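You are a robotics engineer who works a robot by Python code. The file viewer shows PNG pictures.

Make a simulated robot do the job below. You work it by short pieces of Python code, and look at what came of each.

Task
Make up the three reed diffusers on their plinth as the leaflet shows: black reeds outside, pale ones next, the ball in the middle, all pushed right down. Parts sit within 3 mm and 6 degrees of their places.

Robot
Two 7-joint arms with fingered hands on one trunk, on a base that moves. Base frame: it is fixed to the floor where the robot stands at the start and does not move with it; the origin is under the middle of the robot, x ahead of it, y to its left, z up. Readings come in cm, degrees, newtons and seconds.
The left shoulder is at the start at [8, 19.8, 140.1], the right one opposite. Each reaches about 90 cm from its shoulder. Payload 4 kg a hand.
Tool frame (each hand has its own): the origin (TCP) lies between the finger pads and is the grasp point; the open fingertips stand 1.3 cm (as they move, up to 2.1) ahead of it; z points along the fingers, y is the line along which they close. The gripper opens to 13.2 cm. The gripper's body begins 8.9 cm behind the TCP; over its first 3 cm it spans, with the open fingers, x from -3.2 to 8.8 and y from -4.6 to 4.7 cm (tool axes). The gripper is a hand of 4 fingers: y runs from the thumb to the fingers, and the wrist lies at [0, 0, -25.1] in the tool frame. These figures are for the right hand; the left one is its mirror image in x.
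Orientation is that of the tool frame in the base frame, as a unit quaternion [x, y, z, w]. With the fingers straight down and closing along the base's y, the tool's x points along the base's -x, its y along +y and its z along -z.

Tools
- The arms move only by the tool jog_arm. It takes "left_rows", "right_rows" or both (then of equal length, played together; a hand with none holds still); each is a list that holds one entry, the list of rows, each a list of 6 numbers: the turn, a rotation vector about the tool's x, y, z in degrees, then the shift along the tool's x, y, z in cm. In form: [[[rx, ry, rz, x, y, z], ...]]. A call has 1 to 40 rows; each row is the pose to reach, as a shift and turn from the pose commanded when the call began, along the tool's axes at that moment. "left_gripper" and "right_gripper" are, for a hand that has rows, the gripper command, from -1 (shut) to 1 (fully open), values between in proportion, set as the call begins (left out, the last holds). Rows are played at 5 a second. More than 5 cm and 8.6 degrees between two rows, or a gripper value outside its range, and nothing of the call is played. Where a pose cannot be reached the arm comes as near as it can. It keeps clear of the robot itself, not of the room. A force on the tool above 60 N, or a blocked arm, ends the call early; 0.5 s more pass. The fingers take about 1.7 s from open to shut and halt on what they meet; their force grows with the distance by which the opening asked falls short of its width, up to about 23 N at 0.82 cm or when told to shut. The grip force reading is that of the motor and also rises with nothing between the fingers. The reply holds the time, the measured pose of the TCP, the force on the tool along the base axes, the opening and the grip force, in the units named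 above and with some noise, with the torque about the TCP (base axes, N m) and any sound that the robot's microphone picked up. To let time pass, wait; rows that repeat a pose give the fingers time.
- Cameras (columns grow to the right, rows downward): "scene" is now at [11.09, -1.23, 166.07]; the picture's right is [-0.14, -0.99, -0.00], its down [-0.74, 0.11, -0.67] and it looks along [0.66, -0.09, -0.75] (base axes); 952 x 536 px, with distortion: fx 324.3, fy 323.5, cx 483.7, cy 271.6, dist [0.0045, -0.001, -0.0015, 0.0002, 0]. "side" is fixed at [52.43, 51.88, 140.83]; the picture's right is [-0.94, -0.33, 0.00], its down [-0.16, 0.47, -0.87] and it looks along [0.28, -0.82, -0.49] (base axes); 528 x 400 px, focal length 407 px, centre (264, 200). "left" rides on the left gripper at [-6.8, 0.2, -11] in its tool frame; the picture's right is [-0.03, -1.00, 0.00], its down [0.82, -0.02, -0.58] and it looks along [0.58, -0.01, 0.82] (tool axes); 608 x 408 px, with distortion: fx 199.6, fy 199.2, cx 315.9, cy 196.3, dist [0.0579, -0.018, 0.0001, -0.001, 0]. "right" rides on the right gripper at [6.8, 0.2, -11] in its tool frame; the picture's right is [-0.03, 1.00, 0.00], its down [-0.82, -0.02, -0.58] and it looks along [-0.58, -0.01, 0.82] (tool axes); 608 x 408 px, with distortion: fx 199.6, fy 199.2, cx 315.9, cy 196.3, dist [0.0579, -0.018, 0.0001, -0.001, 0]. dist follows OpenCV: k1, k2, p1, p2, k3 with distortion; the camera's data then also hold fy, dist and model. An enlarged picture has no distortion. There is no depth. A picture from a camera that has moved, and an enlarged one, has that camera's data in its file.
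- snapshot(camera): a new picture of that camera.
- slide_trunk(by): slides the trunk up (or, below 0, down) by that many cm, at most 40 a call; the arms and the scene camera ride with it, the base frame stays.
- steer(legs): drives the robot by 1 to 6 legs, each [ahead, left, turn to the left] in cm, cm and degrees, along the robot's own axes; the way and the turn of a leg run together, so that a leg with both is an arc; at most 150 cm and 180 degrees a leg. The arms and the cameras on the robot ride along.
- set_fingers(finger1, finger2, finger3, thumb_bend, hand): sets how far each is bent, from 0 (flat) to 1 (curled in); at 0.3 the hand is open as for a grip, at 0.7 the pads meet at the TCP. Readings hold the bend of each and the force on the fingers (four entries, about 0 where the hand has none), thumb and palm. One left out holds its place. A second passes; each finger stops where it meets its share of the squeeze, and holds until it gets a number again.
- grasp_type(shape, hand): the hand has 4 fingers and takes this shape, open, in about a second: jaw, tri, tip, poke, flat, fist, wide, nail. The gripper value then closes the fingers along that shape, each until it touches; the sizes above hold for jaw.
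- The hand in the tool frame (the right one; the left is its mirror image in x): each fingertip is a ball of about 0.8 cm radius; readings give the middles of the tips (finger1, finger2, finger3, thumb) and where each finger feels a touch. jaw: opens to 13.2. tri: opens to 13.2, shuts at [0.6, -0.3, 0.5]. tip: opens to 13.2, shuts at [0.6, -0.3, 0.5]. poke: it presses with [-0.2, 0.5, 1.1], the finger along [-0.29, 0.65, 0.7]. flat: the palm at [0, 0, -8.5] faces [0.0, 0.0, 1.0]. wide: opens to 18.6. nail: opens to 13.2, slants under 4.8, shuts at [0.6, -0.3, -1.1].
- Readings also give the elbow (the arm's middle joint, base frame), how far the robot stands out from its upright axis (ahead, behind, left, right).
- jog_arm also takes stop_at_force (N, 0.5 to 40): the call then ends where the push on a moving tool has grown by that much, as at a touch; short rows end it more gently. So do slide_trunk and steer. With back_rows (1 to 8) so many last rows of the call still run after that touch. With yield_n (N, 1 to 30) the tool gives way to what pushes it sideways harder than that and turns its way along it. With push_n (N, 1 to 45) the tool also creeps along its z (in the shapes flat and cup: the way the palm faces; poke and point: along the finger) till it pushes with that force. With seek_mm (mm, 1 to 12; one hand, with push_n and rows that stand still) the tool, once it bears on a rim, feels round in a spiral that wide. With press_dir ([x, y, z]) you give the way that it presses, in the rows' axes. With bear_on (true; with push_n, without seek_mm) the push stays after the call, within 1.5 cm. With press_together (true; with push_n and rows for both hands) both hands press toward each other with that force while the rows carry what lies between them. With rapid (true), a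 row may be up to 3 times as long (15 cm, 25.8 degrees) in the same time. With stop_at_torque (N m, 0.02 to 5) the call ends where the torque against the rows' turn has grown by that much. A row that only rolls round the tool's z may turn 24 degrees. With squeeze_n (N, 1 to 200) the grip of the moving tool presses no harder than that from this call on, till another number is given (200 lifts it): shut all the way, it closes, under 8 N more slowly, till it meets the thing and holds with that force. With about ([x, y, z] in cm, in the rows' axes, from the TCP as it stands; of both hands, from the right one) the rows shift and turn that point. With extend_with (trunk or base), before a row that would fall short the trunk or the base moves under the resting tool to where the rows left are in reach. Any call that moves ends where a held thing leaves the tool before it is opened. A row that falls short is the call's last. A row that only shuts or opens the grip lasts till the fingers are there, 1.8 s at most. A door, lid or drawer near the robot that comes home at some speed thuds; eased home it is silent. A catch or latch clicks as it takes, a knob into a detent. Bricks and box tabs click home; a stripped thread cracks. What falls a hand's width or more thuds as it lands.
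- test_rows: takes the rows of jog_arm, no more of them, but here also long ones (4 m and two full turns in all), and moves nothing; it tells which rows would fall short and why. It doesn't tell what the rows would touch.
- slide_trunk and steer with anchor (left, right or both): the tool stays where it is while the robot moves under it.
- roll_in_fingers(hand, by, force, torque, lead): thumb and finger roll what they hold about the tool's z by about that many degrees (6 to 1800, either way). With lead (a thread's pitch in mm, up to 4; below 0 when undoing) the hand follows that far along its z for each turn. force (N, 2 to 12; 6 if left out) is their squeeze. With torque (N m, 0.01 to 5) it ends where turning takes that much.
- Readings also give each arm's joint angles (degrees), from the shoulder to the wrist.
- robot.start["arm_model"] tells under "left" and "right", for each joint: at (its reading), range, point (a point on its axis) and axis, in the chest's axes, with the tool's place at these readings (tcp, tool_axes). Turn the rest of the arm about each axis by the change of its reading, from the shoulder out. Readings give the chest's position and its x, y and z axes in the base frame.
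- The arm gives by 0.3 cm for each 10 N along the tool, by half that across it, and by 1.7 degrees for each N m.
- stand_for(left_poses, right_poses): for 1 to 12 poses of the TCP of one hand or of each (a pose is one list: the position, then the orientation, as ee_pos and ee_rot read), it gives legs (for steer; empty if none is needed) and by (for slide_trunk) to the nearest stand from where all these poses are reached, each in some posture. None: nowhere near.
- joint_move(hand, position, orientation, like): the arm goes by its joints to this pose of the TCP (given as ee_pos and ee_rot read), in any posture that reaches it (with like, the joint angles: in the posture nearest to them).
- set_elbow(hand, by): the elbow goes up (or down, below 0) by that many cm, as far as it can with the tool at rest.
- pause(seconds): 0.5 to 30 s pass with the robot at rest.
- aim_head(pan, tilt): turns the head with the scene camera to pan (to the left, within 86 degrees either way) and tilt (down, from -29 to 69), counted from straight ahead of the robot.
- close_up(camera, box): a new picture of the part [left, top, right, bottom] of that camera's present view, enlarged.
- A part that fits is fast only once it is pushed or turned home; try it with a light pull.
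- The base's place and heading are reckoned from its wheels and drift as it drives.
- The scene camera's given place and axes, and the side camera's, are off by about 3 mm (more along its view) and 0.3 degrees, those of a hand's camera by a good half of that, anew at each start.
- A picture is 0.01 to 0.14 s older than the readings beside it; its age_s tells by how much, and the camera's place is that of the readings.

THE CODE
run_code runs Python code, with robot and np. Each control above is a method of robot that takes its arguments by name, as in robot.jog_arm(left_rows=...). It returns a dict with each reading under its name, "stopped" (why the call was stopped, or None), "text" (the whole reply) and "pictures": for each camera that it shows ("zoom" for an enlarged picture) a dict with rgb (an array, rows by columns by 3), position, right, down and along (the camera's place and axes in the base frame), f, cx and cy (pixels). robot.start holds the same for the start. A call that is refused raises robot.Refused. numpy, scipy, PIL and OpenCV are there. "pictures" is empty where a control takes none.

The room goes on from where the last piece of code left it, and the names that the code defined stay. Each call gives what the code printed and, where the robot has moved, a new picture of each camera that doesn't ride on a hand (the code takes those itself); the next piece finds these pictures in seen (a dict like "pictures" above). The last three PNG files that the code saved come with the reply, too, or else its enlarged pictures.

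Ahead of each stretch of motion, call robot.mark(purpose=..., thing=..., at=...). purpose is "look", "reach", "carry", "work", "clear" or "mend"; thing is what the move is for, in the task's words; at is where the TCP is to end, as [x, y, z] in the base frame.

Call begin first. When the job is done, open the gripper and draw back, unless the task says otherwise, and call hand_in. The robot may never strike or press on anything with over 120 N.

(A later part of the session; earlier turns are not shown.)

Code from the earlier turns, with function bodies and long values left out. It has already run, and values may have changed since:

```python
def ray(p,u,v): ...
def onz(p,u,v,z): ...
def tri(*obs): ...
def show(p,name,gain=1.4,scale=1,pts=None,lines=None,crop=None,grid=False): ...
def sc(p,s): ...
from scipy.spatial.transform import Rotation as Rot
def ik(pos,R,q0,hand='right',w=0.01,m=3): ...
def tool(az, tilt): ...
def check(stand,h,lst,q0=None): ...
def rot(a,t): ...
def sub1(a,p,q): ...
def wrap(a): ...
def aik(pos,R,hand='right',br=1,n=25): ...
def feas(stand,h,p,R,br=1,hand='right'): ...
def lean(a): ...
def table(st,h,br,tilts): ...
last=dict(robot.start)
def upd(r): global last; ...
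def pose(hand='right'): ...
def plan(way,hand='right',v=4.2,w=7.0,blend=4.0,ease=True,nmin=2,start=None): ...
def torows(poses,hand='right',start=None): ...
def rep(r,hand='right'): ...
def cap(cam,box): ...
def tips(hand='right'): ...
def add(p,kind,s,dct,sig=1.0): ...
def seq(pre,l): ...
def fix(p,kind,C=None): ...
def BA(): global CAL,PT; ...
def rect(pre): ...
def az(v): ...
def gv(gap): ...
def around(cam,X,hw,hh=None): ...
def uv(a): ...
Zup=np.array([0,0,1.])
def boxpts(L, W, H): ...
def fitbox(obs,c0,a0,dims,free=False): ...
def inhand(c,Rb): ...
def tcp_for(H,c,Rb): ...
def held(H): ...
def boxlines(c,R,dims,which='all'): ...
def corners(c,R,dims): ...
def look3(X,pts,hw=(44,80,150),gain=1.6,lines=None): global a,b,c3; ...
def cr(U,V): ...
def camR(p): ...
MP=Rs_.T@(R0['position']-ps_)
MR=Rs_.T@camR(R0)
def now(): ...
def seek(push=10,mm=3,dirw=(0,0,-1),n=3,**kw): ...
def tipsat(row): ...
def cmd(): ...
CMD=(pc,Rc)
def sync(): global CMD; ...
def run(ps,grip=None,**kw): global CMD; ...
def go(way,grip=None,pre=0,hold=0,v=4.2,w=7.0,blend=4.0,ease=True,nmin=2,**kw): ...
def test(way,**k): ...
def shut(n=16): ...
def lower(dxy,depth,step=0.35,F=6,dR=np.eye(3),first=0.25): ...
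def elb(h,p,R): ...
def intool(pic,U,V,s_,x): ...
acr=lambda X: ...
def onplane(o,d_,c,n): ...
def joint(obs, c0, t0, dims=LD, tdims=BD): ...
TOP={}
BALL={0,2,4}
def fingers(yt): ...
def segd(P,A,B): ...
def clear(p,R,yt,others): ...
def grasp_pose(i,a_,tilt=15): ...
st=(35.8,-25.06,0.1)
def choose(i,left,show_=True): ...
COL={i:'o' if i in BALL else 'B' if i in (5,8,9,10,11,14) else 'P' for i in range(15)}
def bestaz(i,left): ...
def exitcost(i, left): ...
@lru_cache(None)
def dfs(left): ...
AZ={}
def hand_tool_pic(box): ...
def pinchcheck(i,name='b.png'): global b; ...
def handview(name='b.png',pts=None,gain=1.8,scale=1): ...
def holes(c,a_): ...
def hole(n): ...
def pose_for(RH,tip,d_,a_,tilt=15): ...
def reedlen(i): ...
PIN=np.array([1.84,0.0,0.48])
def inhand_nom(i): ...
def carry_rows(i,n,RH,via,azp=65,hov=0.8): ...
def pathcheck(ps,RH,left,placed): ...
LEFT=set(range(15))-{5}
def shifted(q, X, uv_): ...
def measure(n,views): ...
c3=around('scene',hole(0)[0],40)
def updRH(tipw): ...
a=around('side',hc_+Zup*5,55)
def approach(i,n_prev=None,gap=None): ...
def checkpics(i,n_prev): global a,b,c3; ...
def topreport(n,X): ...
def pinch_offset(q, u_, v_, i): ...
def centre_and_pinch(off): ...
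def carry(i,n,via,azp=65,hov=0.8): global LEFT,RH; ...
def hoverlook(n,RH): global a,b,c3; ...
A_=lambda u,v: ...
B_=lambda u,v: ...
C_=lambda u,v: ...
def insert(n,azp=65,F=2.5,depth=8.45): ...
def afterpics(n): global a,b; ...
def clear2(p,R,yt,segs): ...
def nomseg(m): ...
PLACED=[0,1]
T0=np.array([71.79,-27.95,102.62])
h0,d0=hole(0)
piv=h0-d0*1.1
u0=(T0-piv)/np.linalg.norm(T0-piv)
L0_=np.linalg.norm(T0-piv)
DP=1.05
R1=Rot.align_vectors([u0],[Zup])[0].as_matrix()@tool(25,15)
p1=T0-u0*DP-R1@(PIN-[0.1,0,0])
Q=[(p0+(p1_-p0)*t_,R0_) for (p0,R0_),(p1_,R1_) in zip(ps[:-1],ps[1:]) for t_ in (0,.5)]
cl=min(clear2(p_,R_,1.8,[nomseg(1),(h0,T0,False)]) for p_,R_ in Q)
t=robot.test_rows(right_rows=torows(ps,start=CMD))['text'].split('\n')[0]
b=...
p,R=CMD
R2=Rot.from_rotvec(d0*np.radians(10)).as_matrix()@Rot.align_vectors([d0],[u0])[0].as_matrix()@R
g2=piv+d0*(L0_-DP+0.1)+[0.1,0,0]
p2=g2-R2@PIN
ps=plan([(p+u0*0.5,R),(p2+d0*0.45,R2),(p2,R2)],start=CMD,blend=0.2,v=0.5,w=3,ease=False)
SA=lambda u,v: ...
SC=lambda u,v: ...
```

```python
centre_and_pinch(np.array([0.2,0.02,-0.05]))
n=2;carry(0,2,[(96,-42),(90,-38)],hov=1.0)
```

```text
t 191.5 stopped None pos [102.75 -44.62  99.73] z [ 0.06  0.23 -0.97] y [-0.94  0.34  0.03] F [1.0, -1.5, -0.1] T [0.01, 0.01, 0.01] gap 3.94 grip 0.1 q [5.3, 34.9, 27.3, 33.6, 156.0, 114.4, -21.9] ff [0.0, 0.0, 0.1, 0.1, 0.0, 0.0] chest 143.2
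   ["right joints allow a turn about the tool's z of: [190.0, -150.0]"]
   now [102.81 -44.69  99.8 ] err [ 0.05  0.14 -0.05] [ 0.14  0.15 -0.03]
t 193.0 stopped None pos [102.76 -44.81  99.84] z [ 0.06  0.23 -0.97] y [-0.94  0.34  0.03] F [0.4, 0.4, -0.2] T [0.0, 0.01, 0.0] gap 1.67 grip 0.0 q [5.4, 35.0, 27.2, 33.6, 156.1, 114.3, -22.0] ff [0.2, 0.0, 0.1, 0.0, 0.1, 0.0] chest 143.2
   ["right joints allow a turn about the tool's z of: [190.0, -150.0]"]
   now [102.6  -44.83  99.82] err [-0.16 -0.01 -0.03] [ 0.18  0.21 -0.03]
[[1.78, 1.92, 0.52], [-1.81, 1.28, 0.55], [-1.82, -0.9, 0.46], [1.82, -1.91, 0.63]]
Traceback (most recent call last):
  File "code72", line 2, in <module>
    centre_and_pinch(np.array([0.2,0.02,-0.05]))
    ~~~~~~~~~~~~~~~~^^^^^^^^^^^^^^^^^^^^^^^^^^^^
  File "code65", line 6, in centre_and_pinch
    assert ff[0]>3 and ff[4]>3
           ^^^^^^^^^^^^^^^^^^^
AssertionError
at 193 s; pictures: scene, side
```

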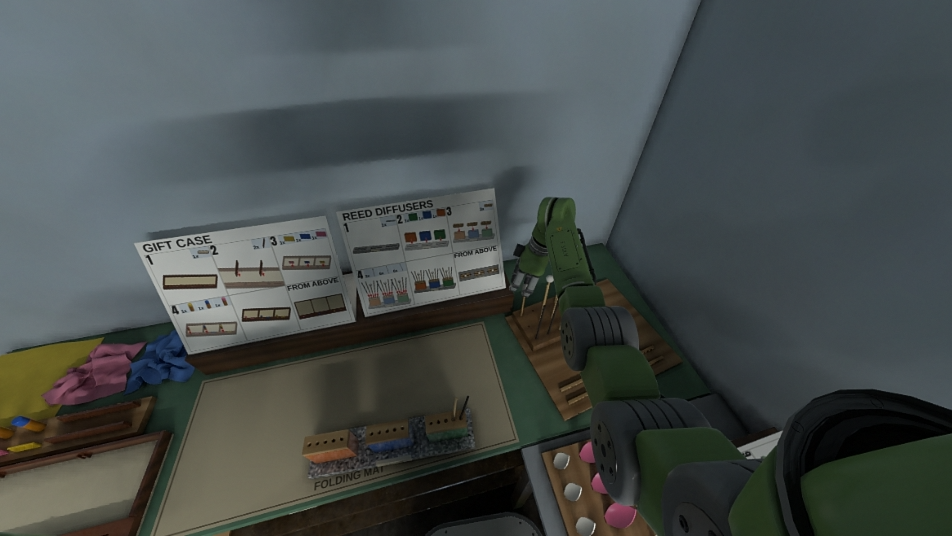

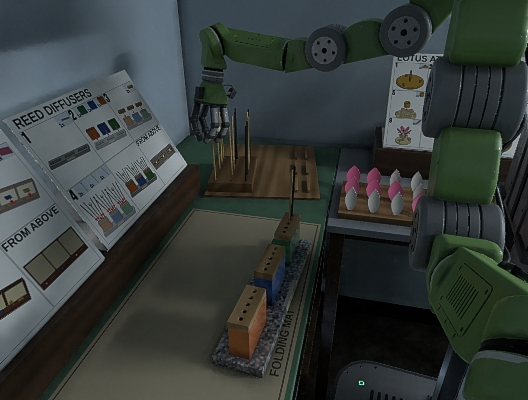

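```python
run([CMD]*3);print(last['right_fingertips'])
b=around('right',pose()[0]+pose()[1]@PIN,90);show(b,'a.png',1.3,1)
```

```text
t 194.1 stopped None pos [102.75 -44.8   99.84] z [ 0.06  0.23 -0.97] y [-0.94  0.34  0.03] F [-0.2, 0.3, -0.7] T [0.03, -0.02, 0.0] gap 1.23 grip 9.7 q [5.4, 35.0, 27.2, 33.6, 156.1, 114.3, -22.0] ff [8.4, 0.1, 0.0, 0.0, 8.3, 0.0] chest 143.2
   ["right joints allow a turn about the tool's z of: [190.0, -150.0]"]
   now [102.59 -44.81  99.81] err [-0.17  0.02 -0.04] [ 0.19  0.22 -0.03]
[[1.85, 1.73, 0.36], [-1.83, 0.69, 0.5], [-1.78, -0.41, 0.47], [1.79, -1.66, 0.55]]
at 194 s; pictures: scene, side, a.png
```

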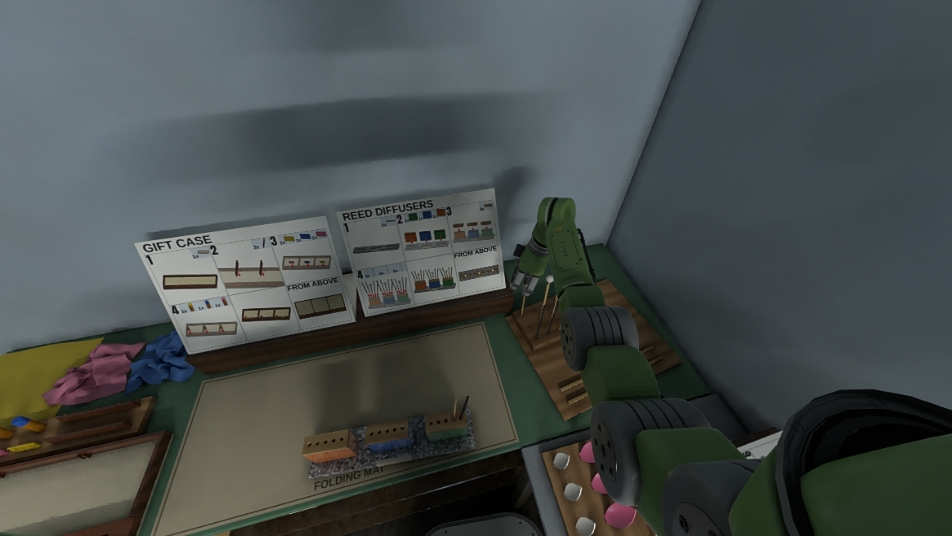

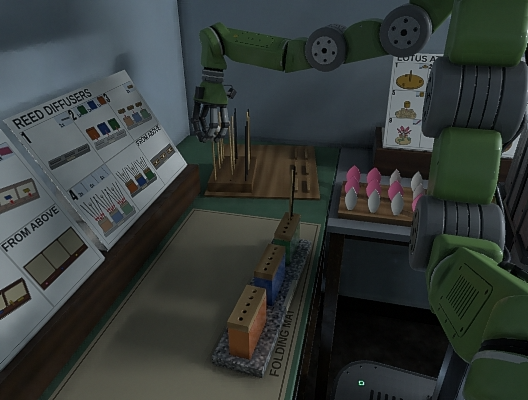

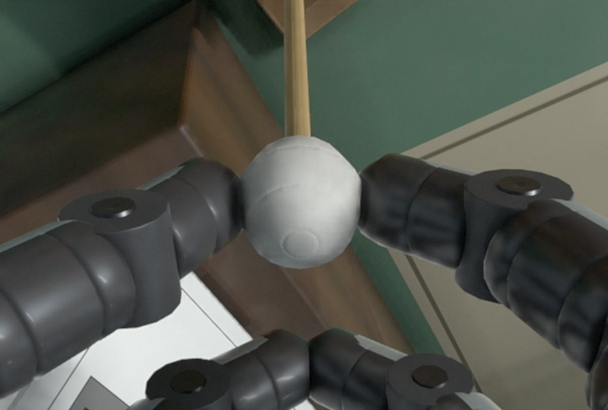

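```python
RH=inhand_nom(0);hc_,hd=hole(2)
print([round(min(clear2(*pose_for(RH,hc_+hd*s_,hd,a_),yt,[nomseg(m) for m in PLACED]) for s_ in (-8.4,-7,-5) for yt in (1.7,2.7)),1) for a_ in (55,65,75,85)])
n=2;carry(0,2,[(96,-42),(90,-38)],hov=1.0)
```

```text
[np.float64(0.9), np.float64(1.3), np.float64(1.6), np.float64(1.9)]
rows 16 rack 5.3 placed 1.3 hand 4.3 every row is in reach
t 197.9 stopped None pos [ 72.78 -20.19 109.84] z [ 0.11  0.24 -0.97] y [-0.91  0.42  0.  ] F [0.9, 0.2, 0.5] T [-0.02, -0.02, 0.01] gap 1.17 grip 10.5 q [-36.6, -31.5, 73.8, 83.8, 128.0, 147.7, 5.1] ff [8.5, 0.0, 0.0, 0.0, 8.1, 0.0] chest 143.29
   ["right joints allow a turn about the tool's z of: [180.0, -190.0]"]
   now [ 72.81 -20.08 109.69] err [-0.24 -0.06 -0.02] [0.2  0.04 0.27]
pred hole [[199.0, 227.0], [603.0, 179.0], [1000.0, 205.0]]
at 198 s; pictures: scene, side, a.png
```

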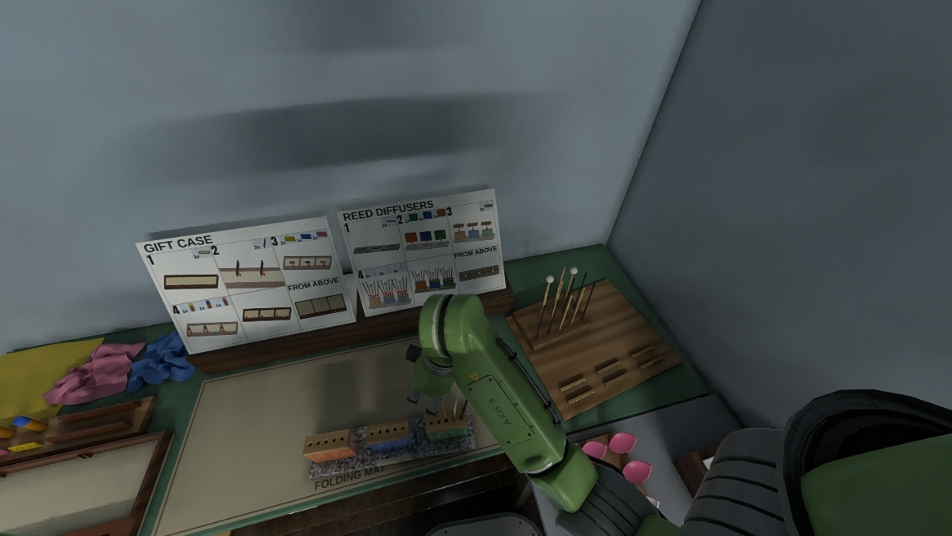

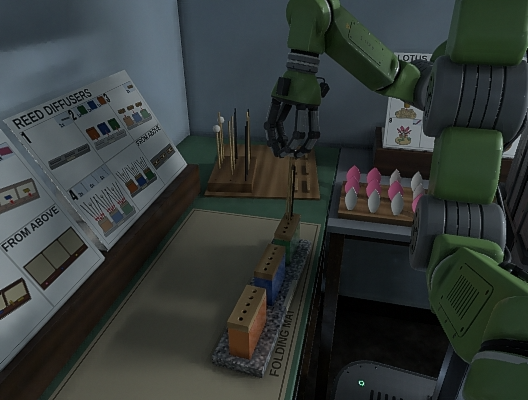

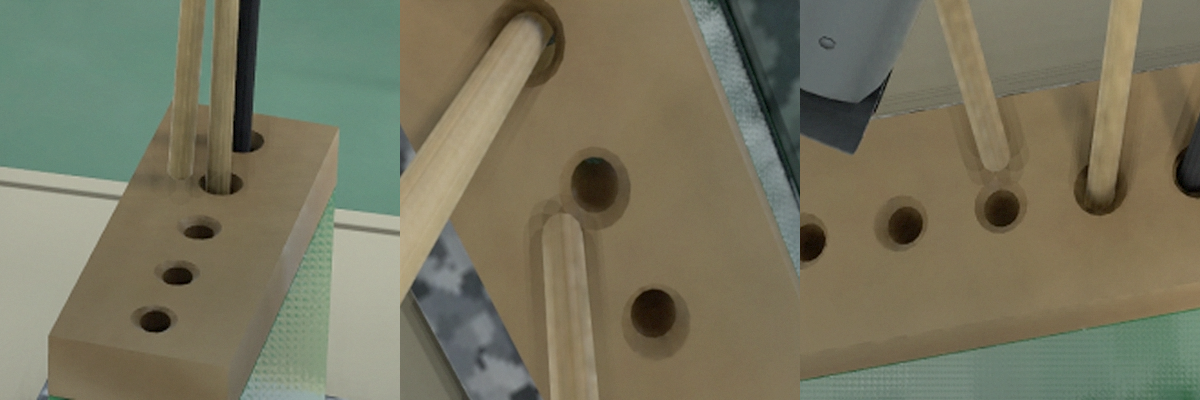

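```python
def true_pinch(n,hb):
    # the hand's true place, from where its camera sees the hole
    hc_,hd=hole(n);p,R=CMD
    q={**b,'position':p+R@MP};Rq=camR(b);Rn=R@MR
    q={**q,'right':b['right'],'down':b['down'],'along':b['along']}
    o,d_=ray(q,*hb);X=o+d_*((hc_[2]-o[2])/d_[2]);dP=hc_-X
    print('pinch off',dP);return dP
def updRH(tipw,dP=np.zeros(3)):
    p,R=CMD;t=R.T@(tipw-p);d_=PIN+R.T@dP-t;print('length',np.linalg.norm(d_).round(2),'turn',np.degrees(np.arccos(np.clip(d_@RH[1]/np.linalg.norm(d_),-1,1))).round(1));return t,d_/np.linalg.norm(d_)
tipw=measure(n,[(a,A_(180,173),A_(199,227)),(b,B_(562,233),B_(597,187)),(c3,C_(996,159),C_(1002,208))])
dP=true_pinch(n,B_(597,187))
z=around('side',CMD[0]+CMD[1]@PIN-Zup*2,30);g=CMD[0]+CMD[1]@PIN
show(z,'a.png',1.8,1,lines=[(g+dP,tipw)],pts=[g,g+dP])
```

```text
tip-hole [ 0.45 -0.04  1.17] along 1.17 off [ 0.45 -0.04  0.  ] [0.01, 0.02, 0.02]
pinch off [-0.16  0.06  0.  ]
at 198 s; pictures: a.png
```

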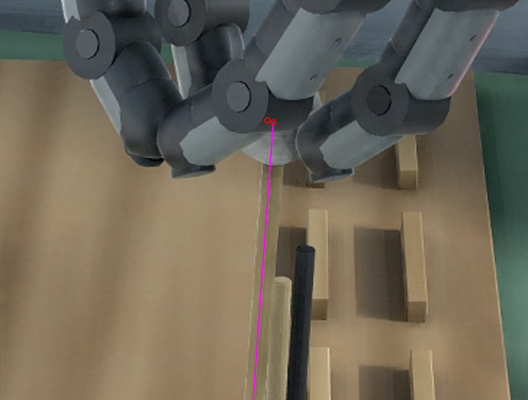

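```python
RH=updRH(tipw,dP*0.6)
insert(n,depth=8.35);afterpics(n)
```

```text
length 15.99 turn 2.0
t 202.7 stopped None pos [ 73.22 -20.1  100.34] z [ 0.08  0.24 -0.97] y [-0.91  0.42  0.03] F [-0.3, -0.9, -0.4] T [-0.01, 0.02, 0.0] gap 1.17 grip 10.0 q [-35.7, -25.8, 53.6, 87.2, 142.2, 129.4, 17.2] ff [8.2, 0.0, 0.0, 0.1, 8.1, 0.1] chest 143.29
   ["right joints allow a turn about the tool's z of: [160.0, -200.0]"]
   now [ 73.02 -20.05 100.21] err [-0.16  0.02  0.03] [-0.2  -0.05 -0.09]
depth 8.35
at 203 s; pictures: scene, side, a.png
```

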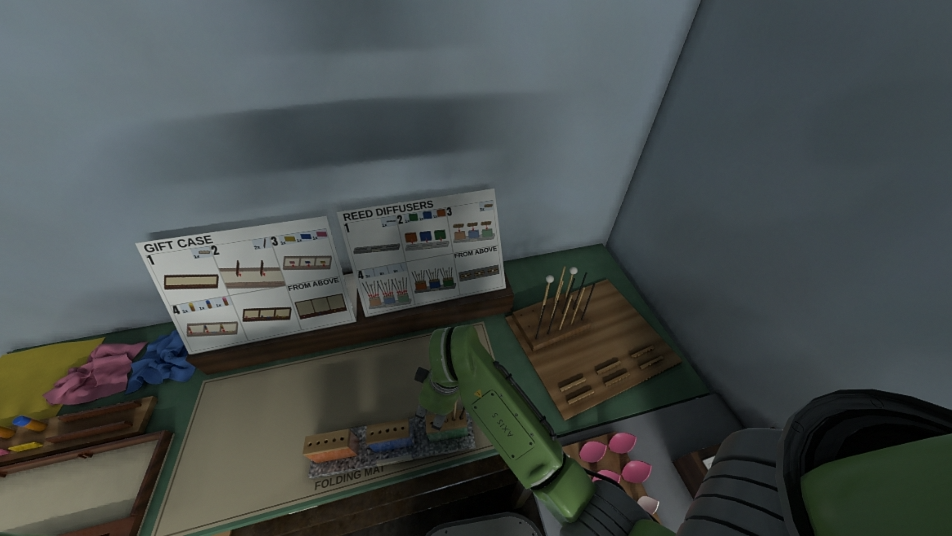

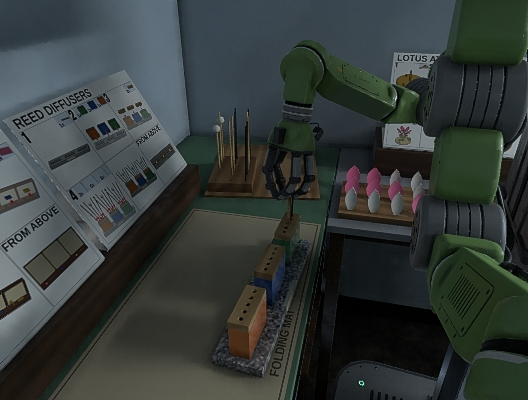

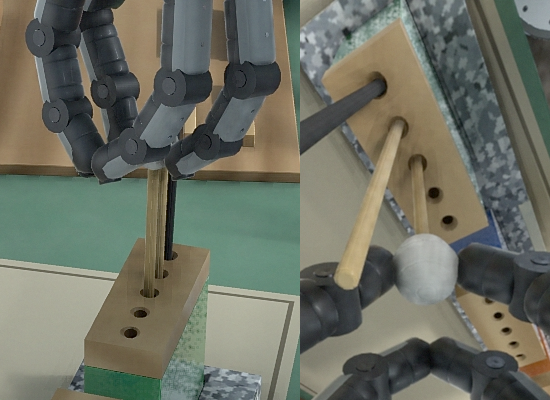

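```python
def approach(i,n_prev):
    pg,Rg,u=grasp_pose(i,AZ[i]);pg=pg+Rg@np.array([0.19,0,-0.05]);p,R=CMD
    gap=3.9 if i in BALL else 2.0;top=7.6 if i in BALL else 4.3
    up=hole(n_prev)[1];wasball=n_prev%5==2;h0=7.2 if wasball else 4.5
    rel=[CMD]*2+([(p+up*z,R) for z in (0.8,2.6)] if wasball else [])
    way=[(p+up*h0,R),(pg+u*top,Rg),(pg+u*1.6,Rg)]
    ps=plan(way,start=rel[-1],blend=2.0,v=4.0)+[(pg+u*z,Rg) for z in (0.8,0.25,0)]
    t=robot.test_rows(right_rows=torows(rel+ps,start=CMD))['text'].split('\n')[0]
    al=rel[1:]+ps;Q=[(p0+(p1-p0)*t_,R0_) for (p0,R0_),(p1,R1_) in zip(al[:-1],al[1:]) for t_ in (0,.33,.66)]
    cl=min(clear(p_,R_,gap/2+.8,LEFT-{i}) for p_,R_ in Q) if len(LEFT)>1 else 9
    oth=[nomseg(m) for m in PLACED if m!=n_prev]
    c2=min(clear2(p_,R_,2.7 if wasball or i in BALL else 1.8,oth) for p_,R_ in Q[:30]) if oth else 9
    print('rows',len(ps),'clear',round(cl,1),round(c2,1),t);assert 'every row' in t and cl>0.25 and c2>0.2
    robot.mark(purpose='clear',thing='reed in the lid',at=[round(float(x),1) for x in p+up*h0])
    run(rel,grip=gv(3.8 if wasball else 2.0))
    robot.mark(purpose='reach',thing={'B':'black reed','P':'pale reed','o':'ball reed'}[COL[i]],at=[round(float(x),1) for x in pg])
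    run(ps,grip=gv(gap))
def rep(r,hand='right'):
    print('t',r.get('time'),'stop',(r.get('stopped') or '')[:40],'F',r[hand+'_wrist_force'],'gap',r[hand+'_finger_gap'],'ff',r[hand+'_finger forces'][:5],[l for l in r['text'].split('\n') if 'sound' in l or 'short' in l or 'heard' in l])
PLACED=[0,1,2];approach(6,2);checkpics(6,2)
```

```text
rows 17 clear 1.4 1.9 every row is in reach
t 205.7 stop  F [0.3, -0.6, 0.0] gap 3.86 ff [0.0, 0.0, 0.1, 0.1, 0.0] []
   now [ 73.13 -19.94 102.71] err [-0.05  0.12 -0.07] [-0.09 -0.1  -0.02]
t 209.5 stop  F [0.7, -0.3, 0.4] gap 1.96 ff [0.1, 0.0, 0.1, 0.0, 0.0] []
   now [ 99.39 -49.81 102.51] err [-0.12 -0.    0.04] [-0.03 -0.22  0.25]
at 209 s; pictures: scene, side, a.png
```

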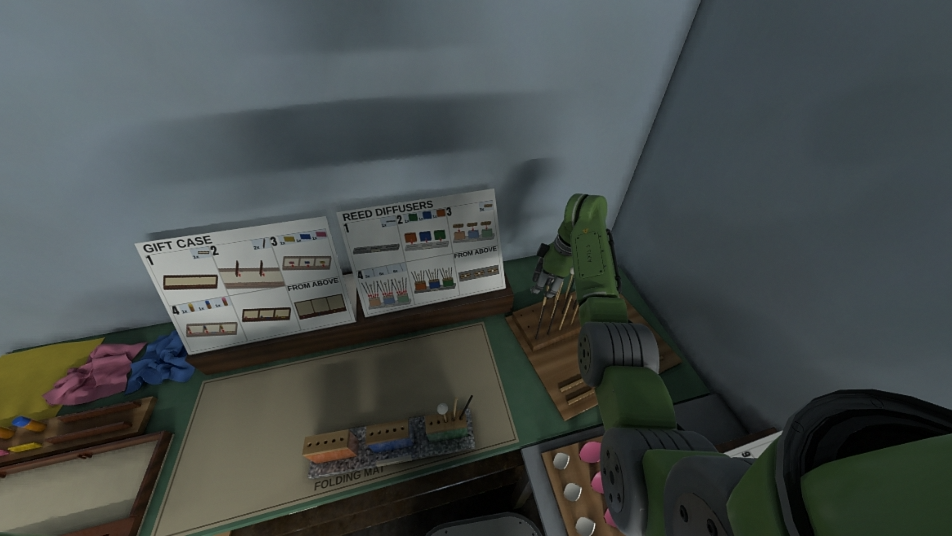

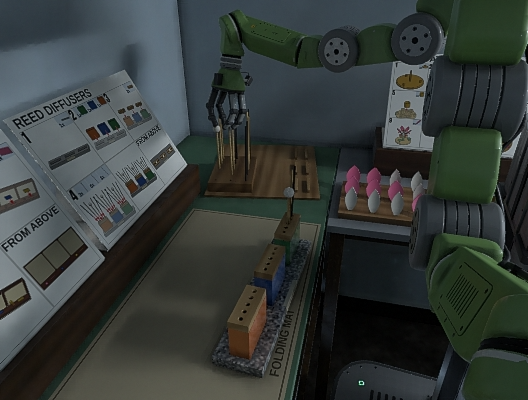

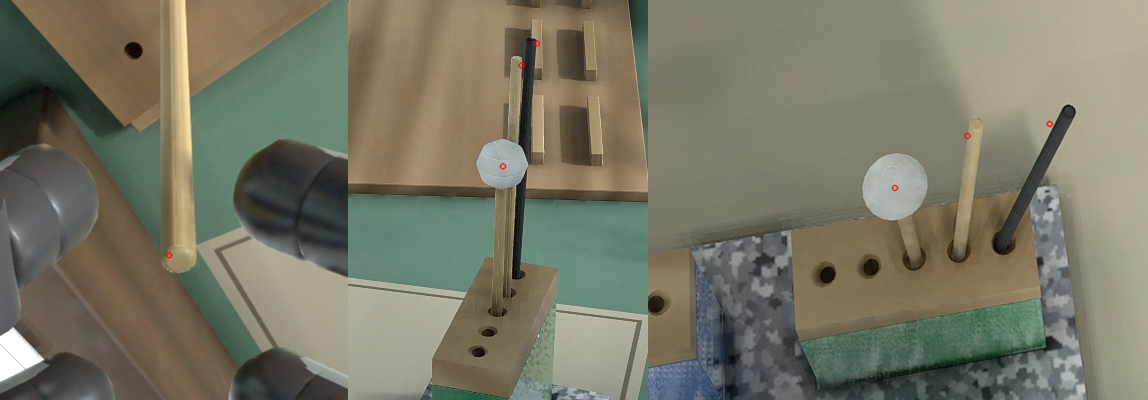

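```python
for m,s_,c_ in ((0,(531,41),(1068,111)),(1,(516,59),(976,124)),(2,(502,164),(895,187))):
    X,e=tri(SA(*s_),SC(*c_));print(e,end=' ');topreport(m,X)
off=pinch_offset(b,180+130,257,6);print(off)
def centre_and_pinch(off,ball=False):
    p,R=CMD;d_=R@off
    if np.linalg.norm(off[[0,2]])>0.14 or abs(off[1])>0.25: run([(p+d_*0.85,R)]*2)
    run([CMD]*(6 if ball else 2),grip=-1,squeeze_n=10);ff=last['right_finger forces']
    if ff[0]<3 or ff[4]<3: run([CMD]*2);ff=last['right_finger forces']
    assert ff[0]>3 and ff[4]>3
centre_and_pinch(off)
n=3;carry(6,3,[(97.2,-44.5),(90,-38)])
```

```text
[0.0, 0.0] 0 top [ 72.9  -27.85 102.63] out 11.4 lean fan -14.7 (nom -11 ) lean out 2.1 dev 4.3
[0.01, 0.01] 1 top [ 72.73 -24.67 103.15] out 11.63 lean fan -7.2 (nom -5.5 ) lean out 1.6 dev 2.3
[0.02, 0.02] 2 top [ 72.36 -21.54  99.44] out 7.82 lean fan -0.2 (nom 0 ) lean out 0.1 dev 0.2
[ 0.03  0.09 -0.01]
t 211.1 stop  F [0.5, -0.3, 0.5] gap 0.03 ff [9.7, 0.0, 0.0, 0.0, 9.7] []
   now [ 99.4  -49.81 102.52] err [-0.11 -0.01  0.04] [-0.03 -0.21  0.24]
rows 18 rack 3.3 placed 0.8 hand 3.4 every row is in reach
t 215.2 stop  F [0.8, 0.1, 0.1] gap 0.03 ff [0.0, 0.1, 0.0, 0.0, 0.0] ['heard: thud']
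   now [ 72.96 -16.35 111.95] err [-0.01  0.    0.08] [ 0.16 -0.1  -0.06]
pred hole [[199.0, 228.0], [601.0, 181.0], [993.0, 210.0]]
at 215 s; pictures: scene, side, a.png
```

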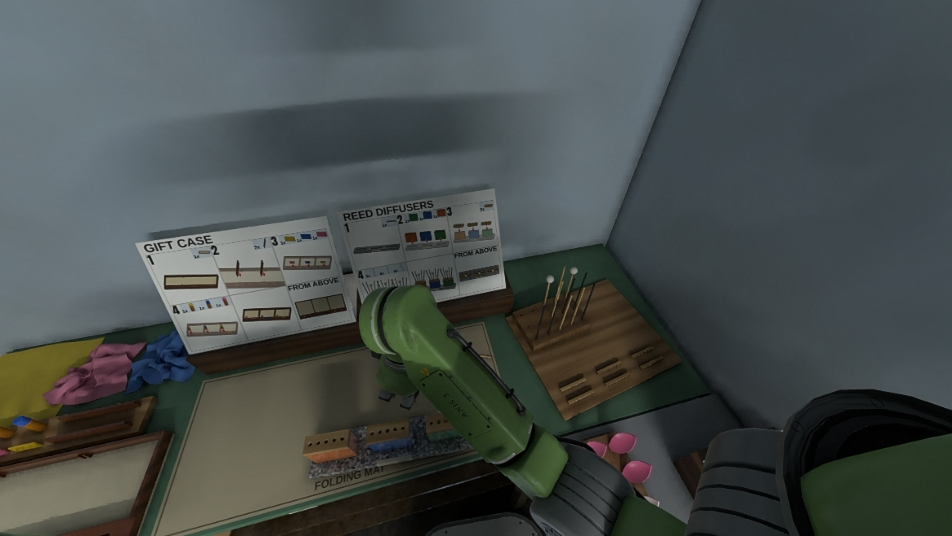

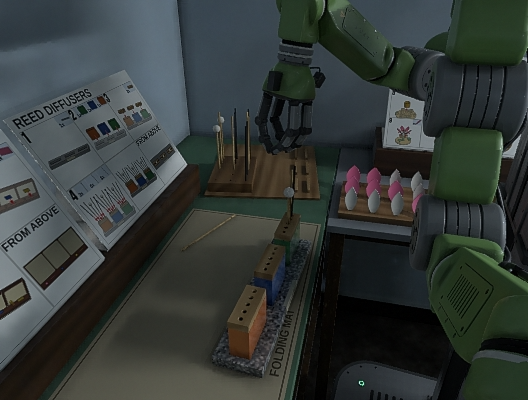

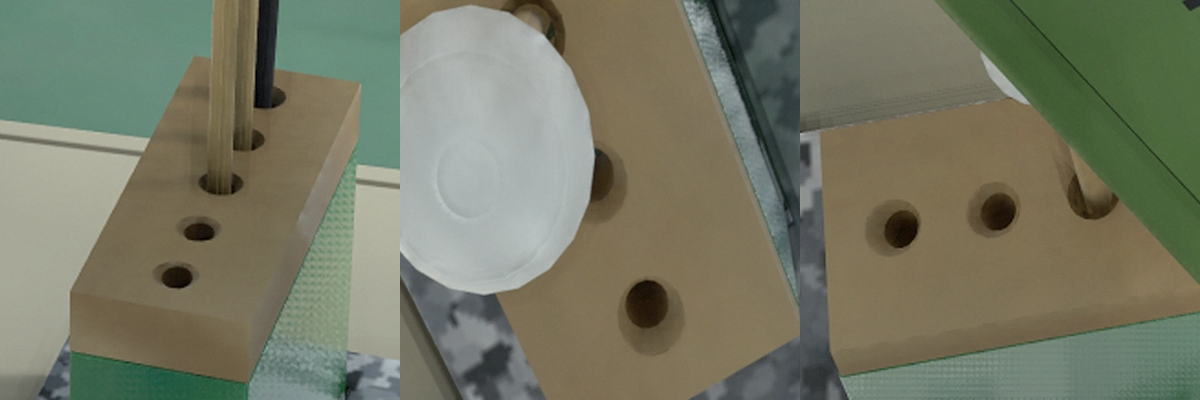

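```python
Dz=fix(cap('side',[165,195,255,265]),'side');show(Dz,'a.png',1.8,2)
Rz_=fix(robot.snapshot(camera='right')['pictures']['right'],'right');show(Rz_,'b.png',1.6,2)
Dr=fix(cap('side',[200,100,290,200]),'side');show(Dr,'c.png',1.8,1,pts=[TOP[j] for j in LEFT])
```

```text
at 215 s; pictures: a.png, b.png, c.png
```

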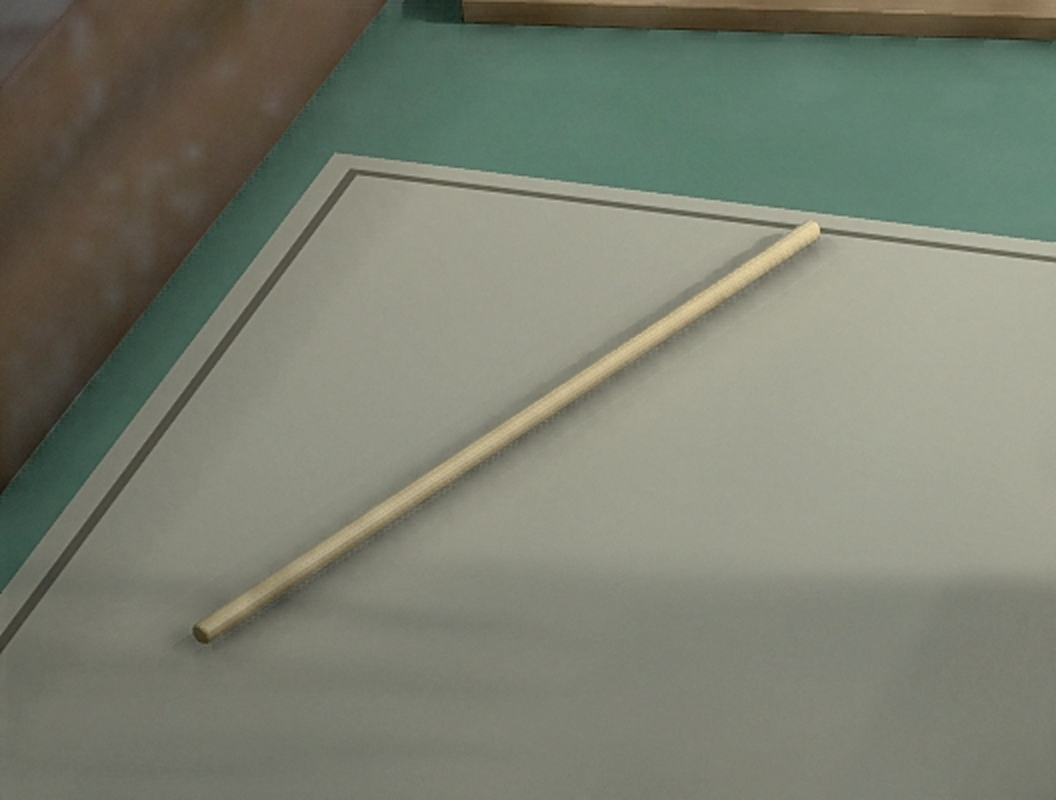

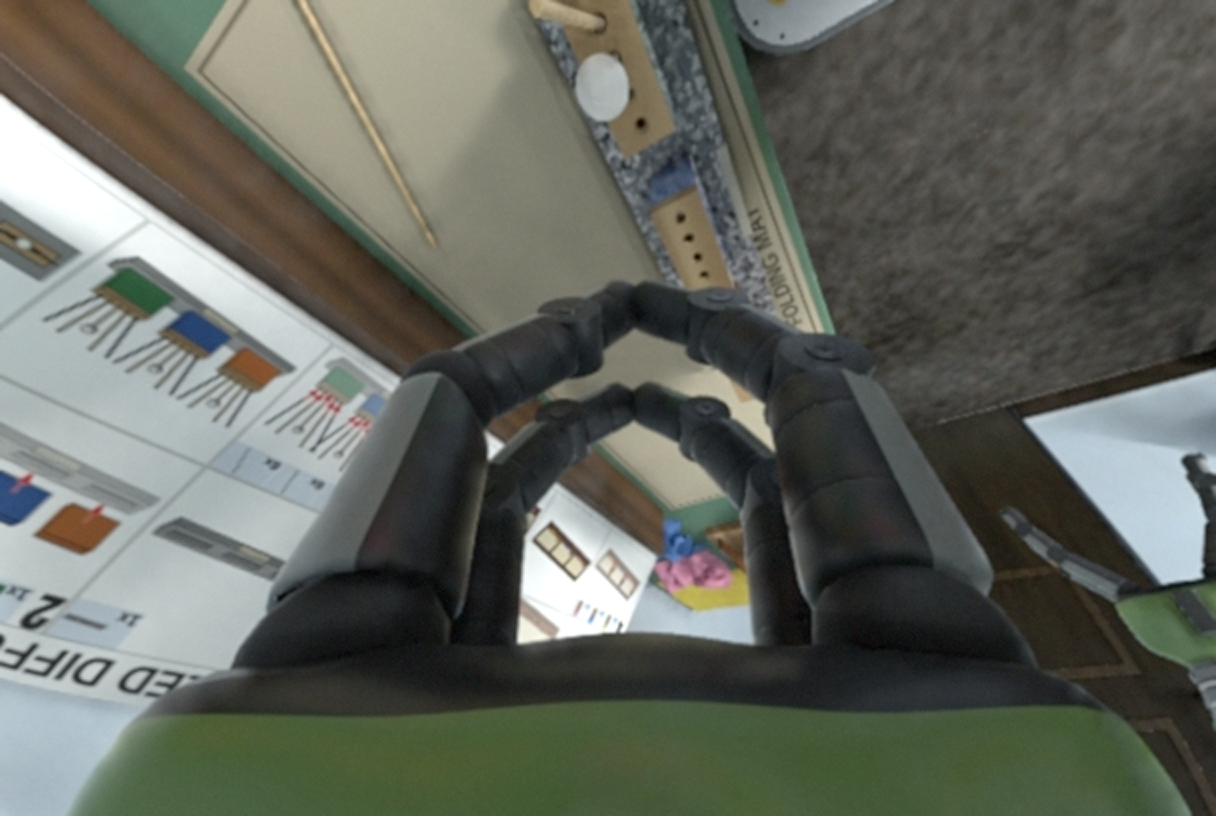

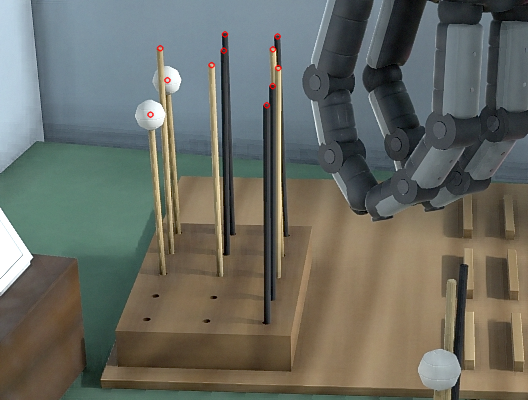

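```python
dz=sc(Dz,2);E1=onz(*dz(202,634),82.28);E2=onz(*dz(814,229),82.28);print(E1,E2,np.linalg.norm(E1-E2),az(E1-E2),tri(dz(202,634),sc(Rz_,2)(434,246)))
print('stand edge',onz(*dz(0,492),82),onz(*dz(385,0),82))
def level(psi,camup,d_):
    # fingers level toward psi, tool x up (camera on top) or down
    x=Zup*(1 if camup else -1);z=uv(psi);R=np.stack([x,np.cross(z,x),z],1)
    return Rot.align_vectors([d_],[Zup])[0].as_matrix()@R
for m in (3,6,8,11,13):
  hc_,hd=hole(m)
  for camup in (0,1):
    for br in (1,):
      print(m,'up' if camup else 'dn',br,' '.join(f"{psi}:{min(feas(st,143.2,hc_+hd*s_,level(psi,camup,hd),br)[0] for s_ in (9,18)):.0f}" for psi in range(-30,121,15)))
```

```text
[ 96.89 -15.79  82.28] [ 91.02 -34.85  82.28] 19.940160389104765 72.88019134456621 (array([ 97.22, -16.2 ,  81.98]), [0.08, 0.08])
stand edge [103.87 -19.26  82.  ] [106.22 -42.12  82.  ]
3 dn 1 -30:21 -15:24 0:18 15:7 30:9 45:22 60:30 75:37 90:35 105:22 120:4
3 up 1 -30:21 -15:24 0:24 15:28 30:29 45:22 60:7 75:15 90:25 105:22 120:4
6 dn 1 -30:20 -15:16 0:8 15:9 30:5 45:24 60:38 75:43 90:50 105:43 120:26
6 up 1 -30:20 -15:22 0:22 15:25 30:34 45:37 60:20 75:21 90:29 105:41 120:26
8 dn 1 -30:-99 -15:18 0:17 15:11 30:10 45:22 60:28 75:43 90:44 105:40 120:28
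8 up 1 -30:-99 -15:22 0:21 15:23 30:30 45:42 60:28 75:12 90:20 105:28 120:28
11 dn 1 -30:-99 -15:-99 0:-4 15:5 30:9 45:24 60:48 75:50 90:55 105:45 120:-99
11 up 1 -30:-99 -15:-99 0:20 15:22 30:27 45:36 60:48 75:30 90:32 105:34 120:-99
13 dn 1 -30:-99 -15:-99 0:-99 15:2 30:2 45:18 60:30 75:46 90:52 105:47 120:-99
13 up 1 -30:-99 -15:-99 0:-99 15:21 30:25 45:33 60:39 75:20 90:18 105:20 120:-99
at 215 s; pictures: none, as the robot has not moved
```

```python
ur=(E1-E2)/np.linalg.norm(E1-E2);aR=az(ur)
hc_,hd=hole(11)
def qs(p,R,h=143.2):
    mg,q=feas(st,h,p,R);return (round(mg),None if q is None else np.round(q).astype(int).tolist())
pN=E2+ur*3.0;pN[2]=82.6
print('pick',qs(pN,tool(aR,0)),qs(pN,tool(aR-180,0)))
for psi in (30,45,55,65):
    print(psi,'up',[qs(hc_+hd*s_,level(psi,1,hd)) for s_ in (18,9)],'dn',[qs(hc_+hd*s_,level(psi,0,hd)) for s_ in (18,9)])
def longtest(way):
    ps=plan(way,start=CMD,v=9,w=15,ease=False,blend=2);print(len(ps),robot.test_rows(right_rows=torows(ps,start=CMD))['text'].split('\n')[0])
base=[(pN+Zup*12,tool(aR,0)),(pN,tool(aR,0)),(pN+Zup*8,tool(aR,0))]
def pitch_up(a_,t): return tool(a_,-t)
# camera up: the fingers swing toward the camera's side
for psi in (45,55):
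    longtest(base+[((88,-25,100),tool(aR+60,-20)),((84,-12,108),tool(psi+150,-55)),(hc_+hd*19,level(psi,1,hd)),(hc_+hd*9,level(psi,1,hd))])
```

```text
pick (14, [-15, 35, -11, 57, 150, 98, 2]) (2, [-15, 23, 40, 4, 158, 79, -170])
30 up [(27, [-80, 3, -6, 98, 75, 58, -15]), (27, [-80, 7, -6, 75, 60, 61, 7])] dn [(9, [-80, -32, 90, 10, 52, 64, -163]), (17, [-80, -14, 60, 14, 46, 68, -155])]
45 up [(36, [-71, -9, 4, 98, 81, 30, -4]), (36, [-71, -4, 4, 76, 49, 37, 29])] dn [(24, [-71, -42, 80, 36, 45, 37, -147]), (35, [-71, -23, 55, 33, 33, 45, -137])]
55 up [(45, [-62, -14, 9, 97, 73, 9, 16]), (44, [-63, -9, 9, 75, 18, 24, 64])] dn [(36, [-62, -29, 40, 76, 43, 12, -136]), (44, [-63, -9, 9, 75, 18, 24, -116])]
65 up [(34, [-54, -31, 45, 71, -54, 17, 138]), (52, [-55, -13, 19, 67, -32, 27, 110])] dn [(50, [-54, -16, 14, 93, -75, 13, -18]), (52, [-55, -13, 19, 67, -32, 27, -70])]
19 every row is in reach
20 every row is in reach
at 215 s; pictures: scene, side
```

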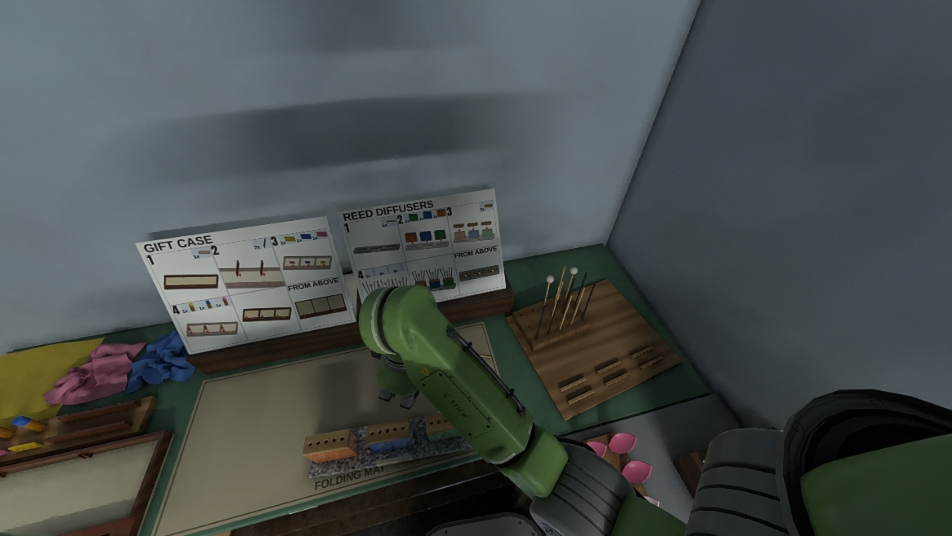

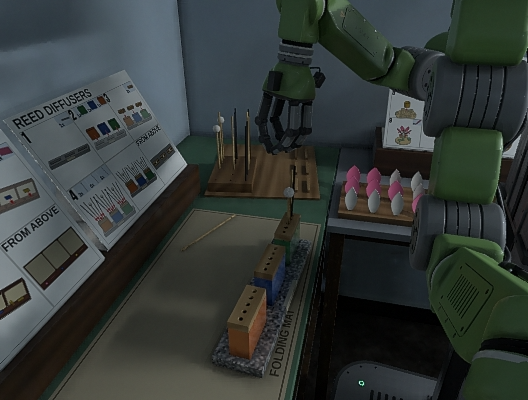

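```python
robot.mark(purpose='mend',thing='pale reed that fell on the mat',at=[round(float(x),1) for x in pN])
r=upd(robot.grasp_type(shape='nail',hand='right'));rep(r);sync()
RN=tool(aR,0)
way=[((84,-23,107),RN),(pN+Zup*10,RN),(pN+Zup*2.2,RN)]
if test(way,blend=3):
    go(way,grip=gv(1.6),blend=3);print(last['right_fingertips'],last['right_bend'])
    a=around('side',pose()[0],36);show(a,'a.png',1.8,2,pts=np.vstack([tips(),pose()[0]]))
    b=around('right',pose()[0]-Zup*1,130);show(b,'b.png',1.6,2,pts=np.vstack([tips(),E2,pN*[1,1,0]+[0,0,82.28]]))
```

```text
t 216.1 stop  F [-0.9, 0.0, -0.5] gap 12.37 ff [0.1, 0.0, 0.0, 0.1, 0.0] []
12 every row is in reach
t 219.1 stop  F [-1.3, 0.6, -0.6] gap 1.52 ff [0.1, 0.0, 0.0, 0.0, 0.1] []
   now [ 91.87 -31.93  84.7 ] err [-0.03  0.05 -0.1 ] [-0.12  0.08  0.04]
[[1.81, 1.53, -1.12], [-1.78, 1.49, -1.15], [-1.75, -1.53, -1.16], [1.82, -1.59, -1.03]] [0.71, 0.71, 0.71, 0.55]
at 219 s; pictures: scene, side, a.png, b.png
```

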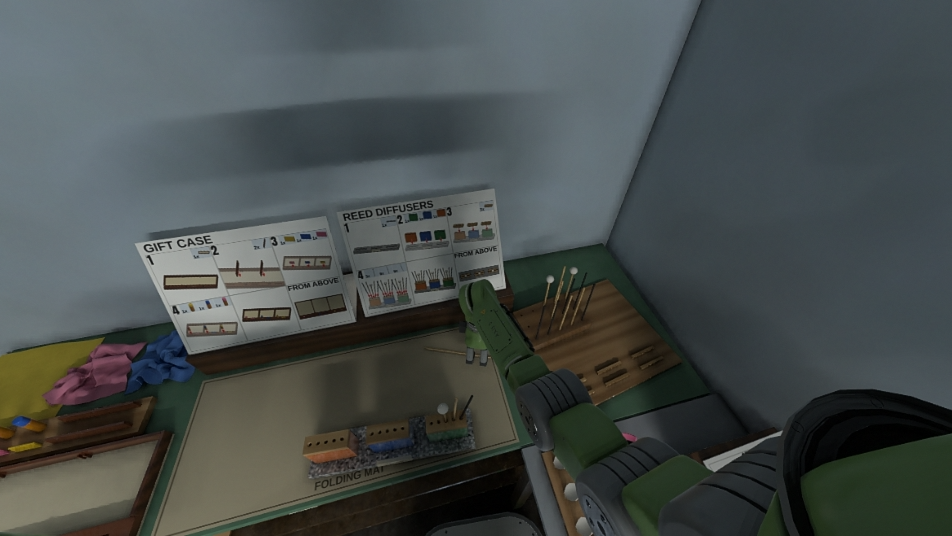

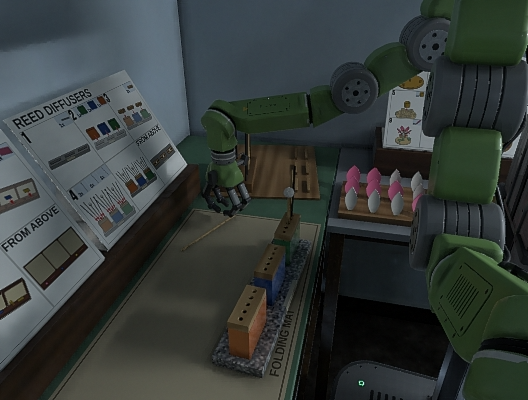

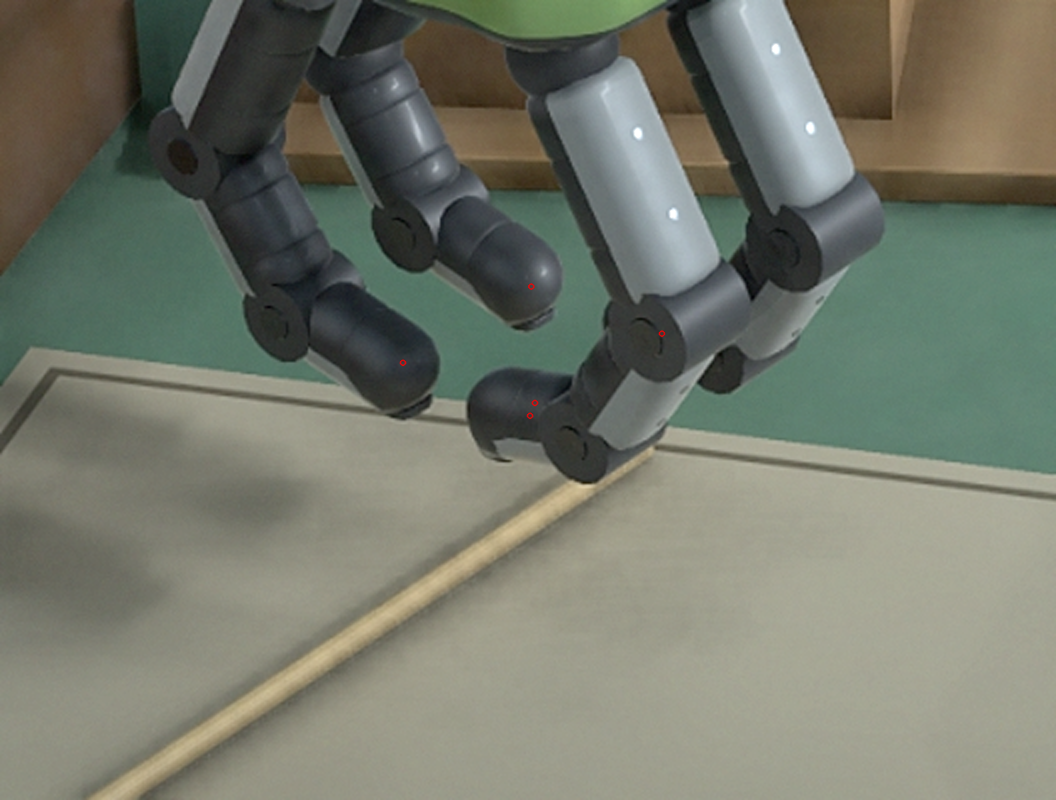

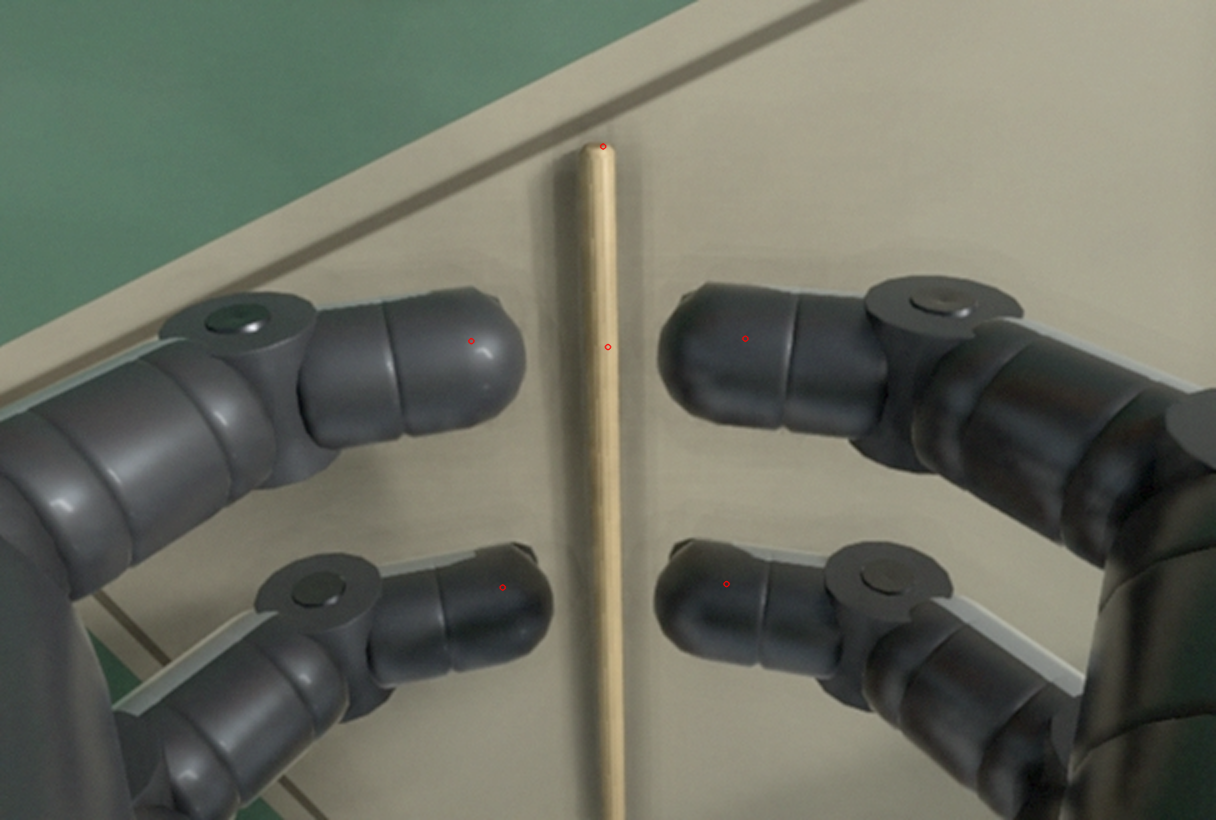

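```python
p,R=CMD;pq=p+R@[0,0.05,0];pq[2]=82.45
go([(pq,R)],v=1.0,nmin=3)
r=run([CMD]*4,push_n=3);print(CMD[0])
r=run([CMD]*5,grip=-1,squeeze_n=5,push_n=3);print(CMD[0],last['right_fingertips'],last['right_gripper_force'])
b=around('right',pose()[0],130);show(b,'b.png',1.6,1)
```

```text
t 220.6 stop  F [0.6, -0.6, 0.6] gap 1.48 ff [0.0, 0.0, 0.0, 0.0, 0.1] []
   now [ 91.92 -32.02  82.36] err [ 0.07 -0.05 -0.09] [-0.22 -0.06  0.11]
t 221.6 stop  F [0.2, -0.5, 0.1] gap 1.48 ff [0.0, 0.1, 0.0, 0.0, 0.0] []
   now [ 91.95 -31.96  81.74] err [-0.04 -0.03 -0.18] [-0.16  0.09 -0.03]
[ 91.99 -31.93  81.92]
t 223.6 stop  F [0.1, 0.3, 1.8] gap 0.05 ff [4.8, 4.5, 5.4, 0.0, 3.6] []
   now [ 91.82 -31.86  81.77] err [-0.12  0.09  0.06] [-0.1  -0.12  0.06]
[ 91.93 -31.95  81.71] [[1.79, 0.69, -1.13], [-1.8, 0.79, -1.05], [-1.78, -0.82, -1.12], [1.79, -0.87, -1.13]] 5.0
at 224 s; pictures: scene, side, b.png
```

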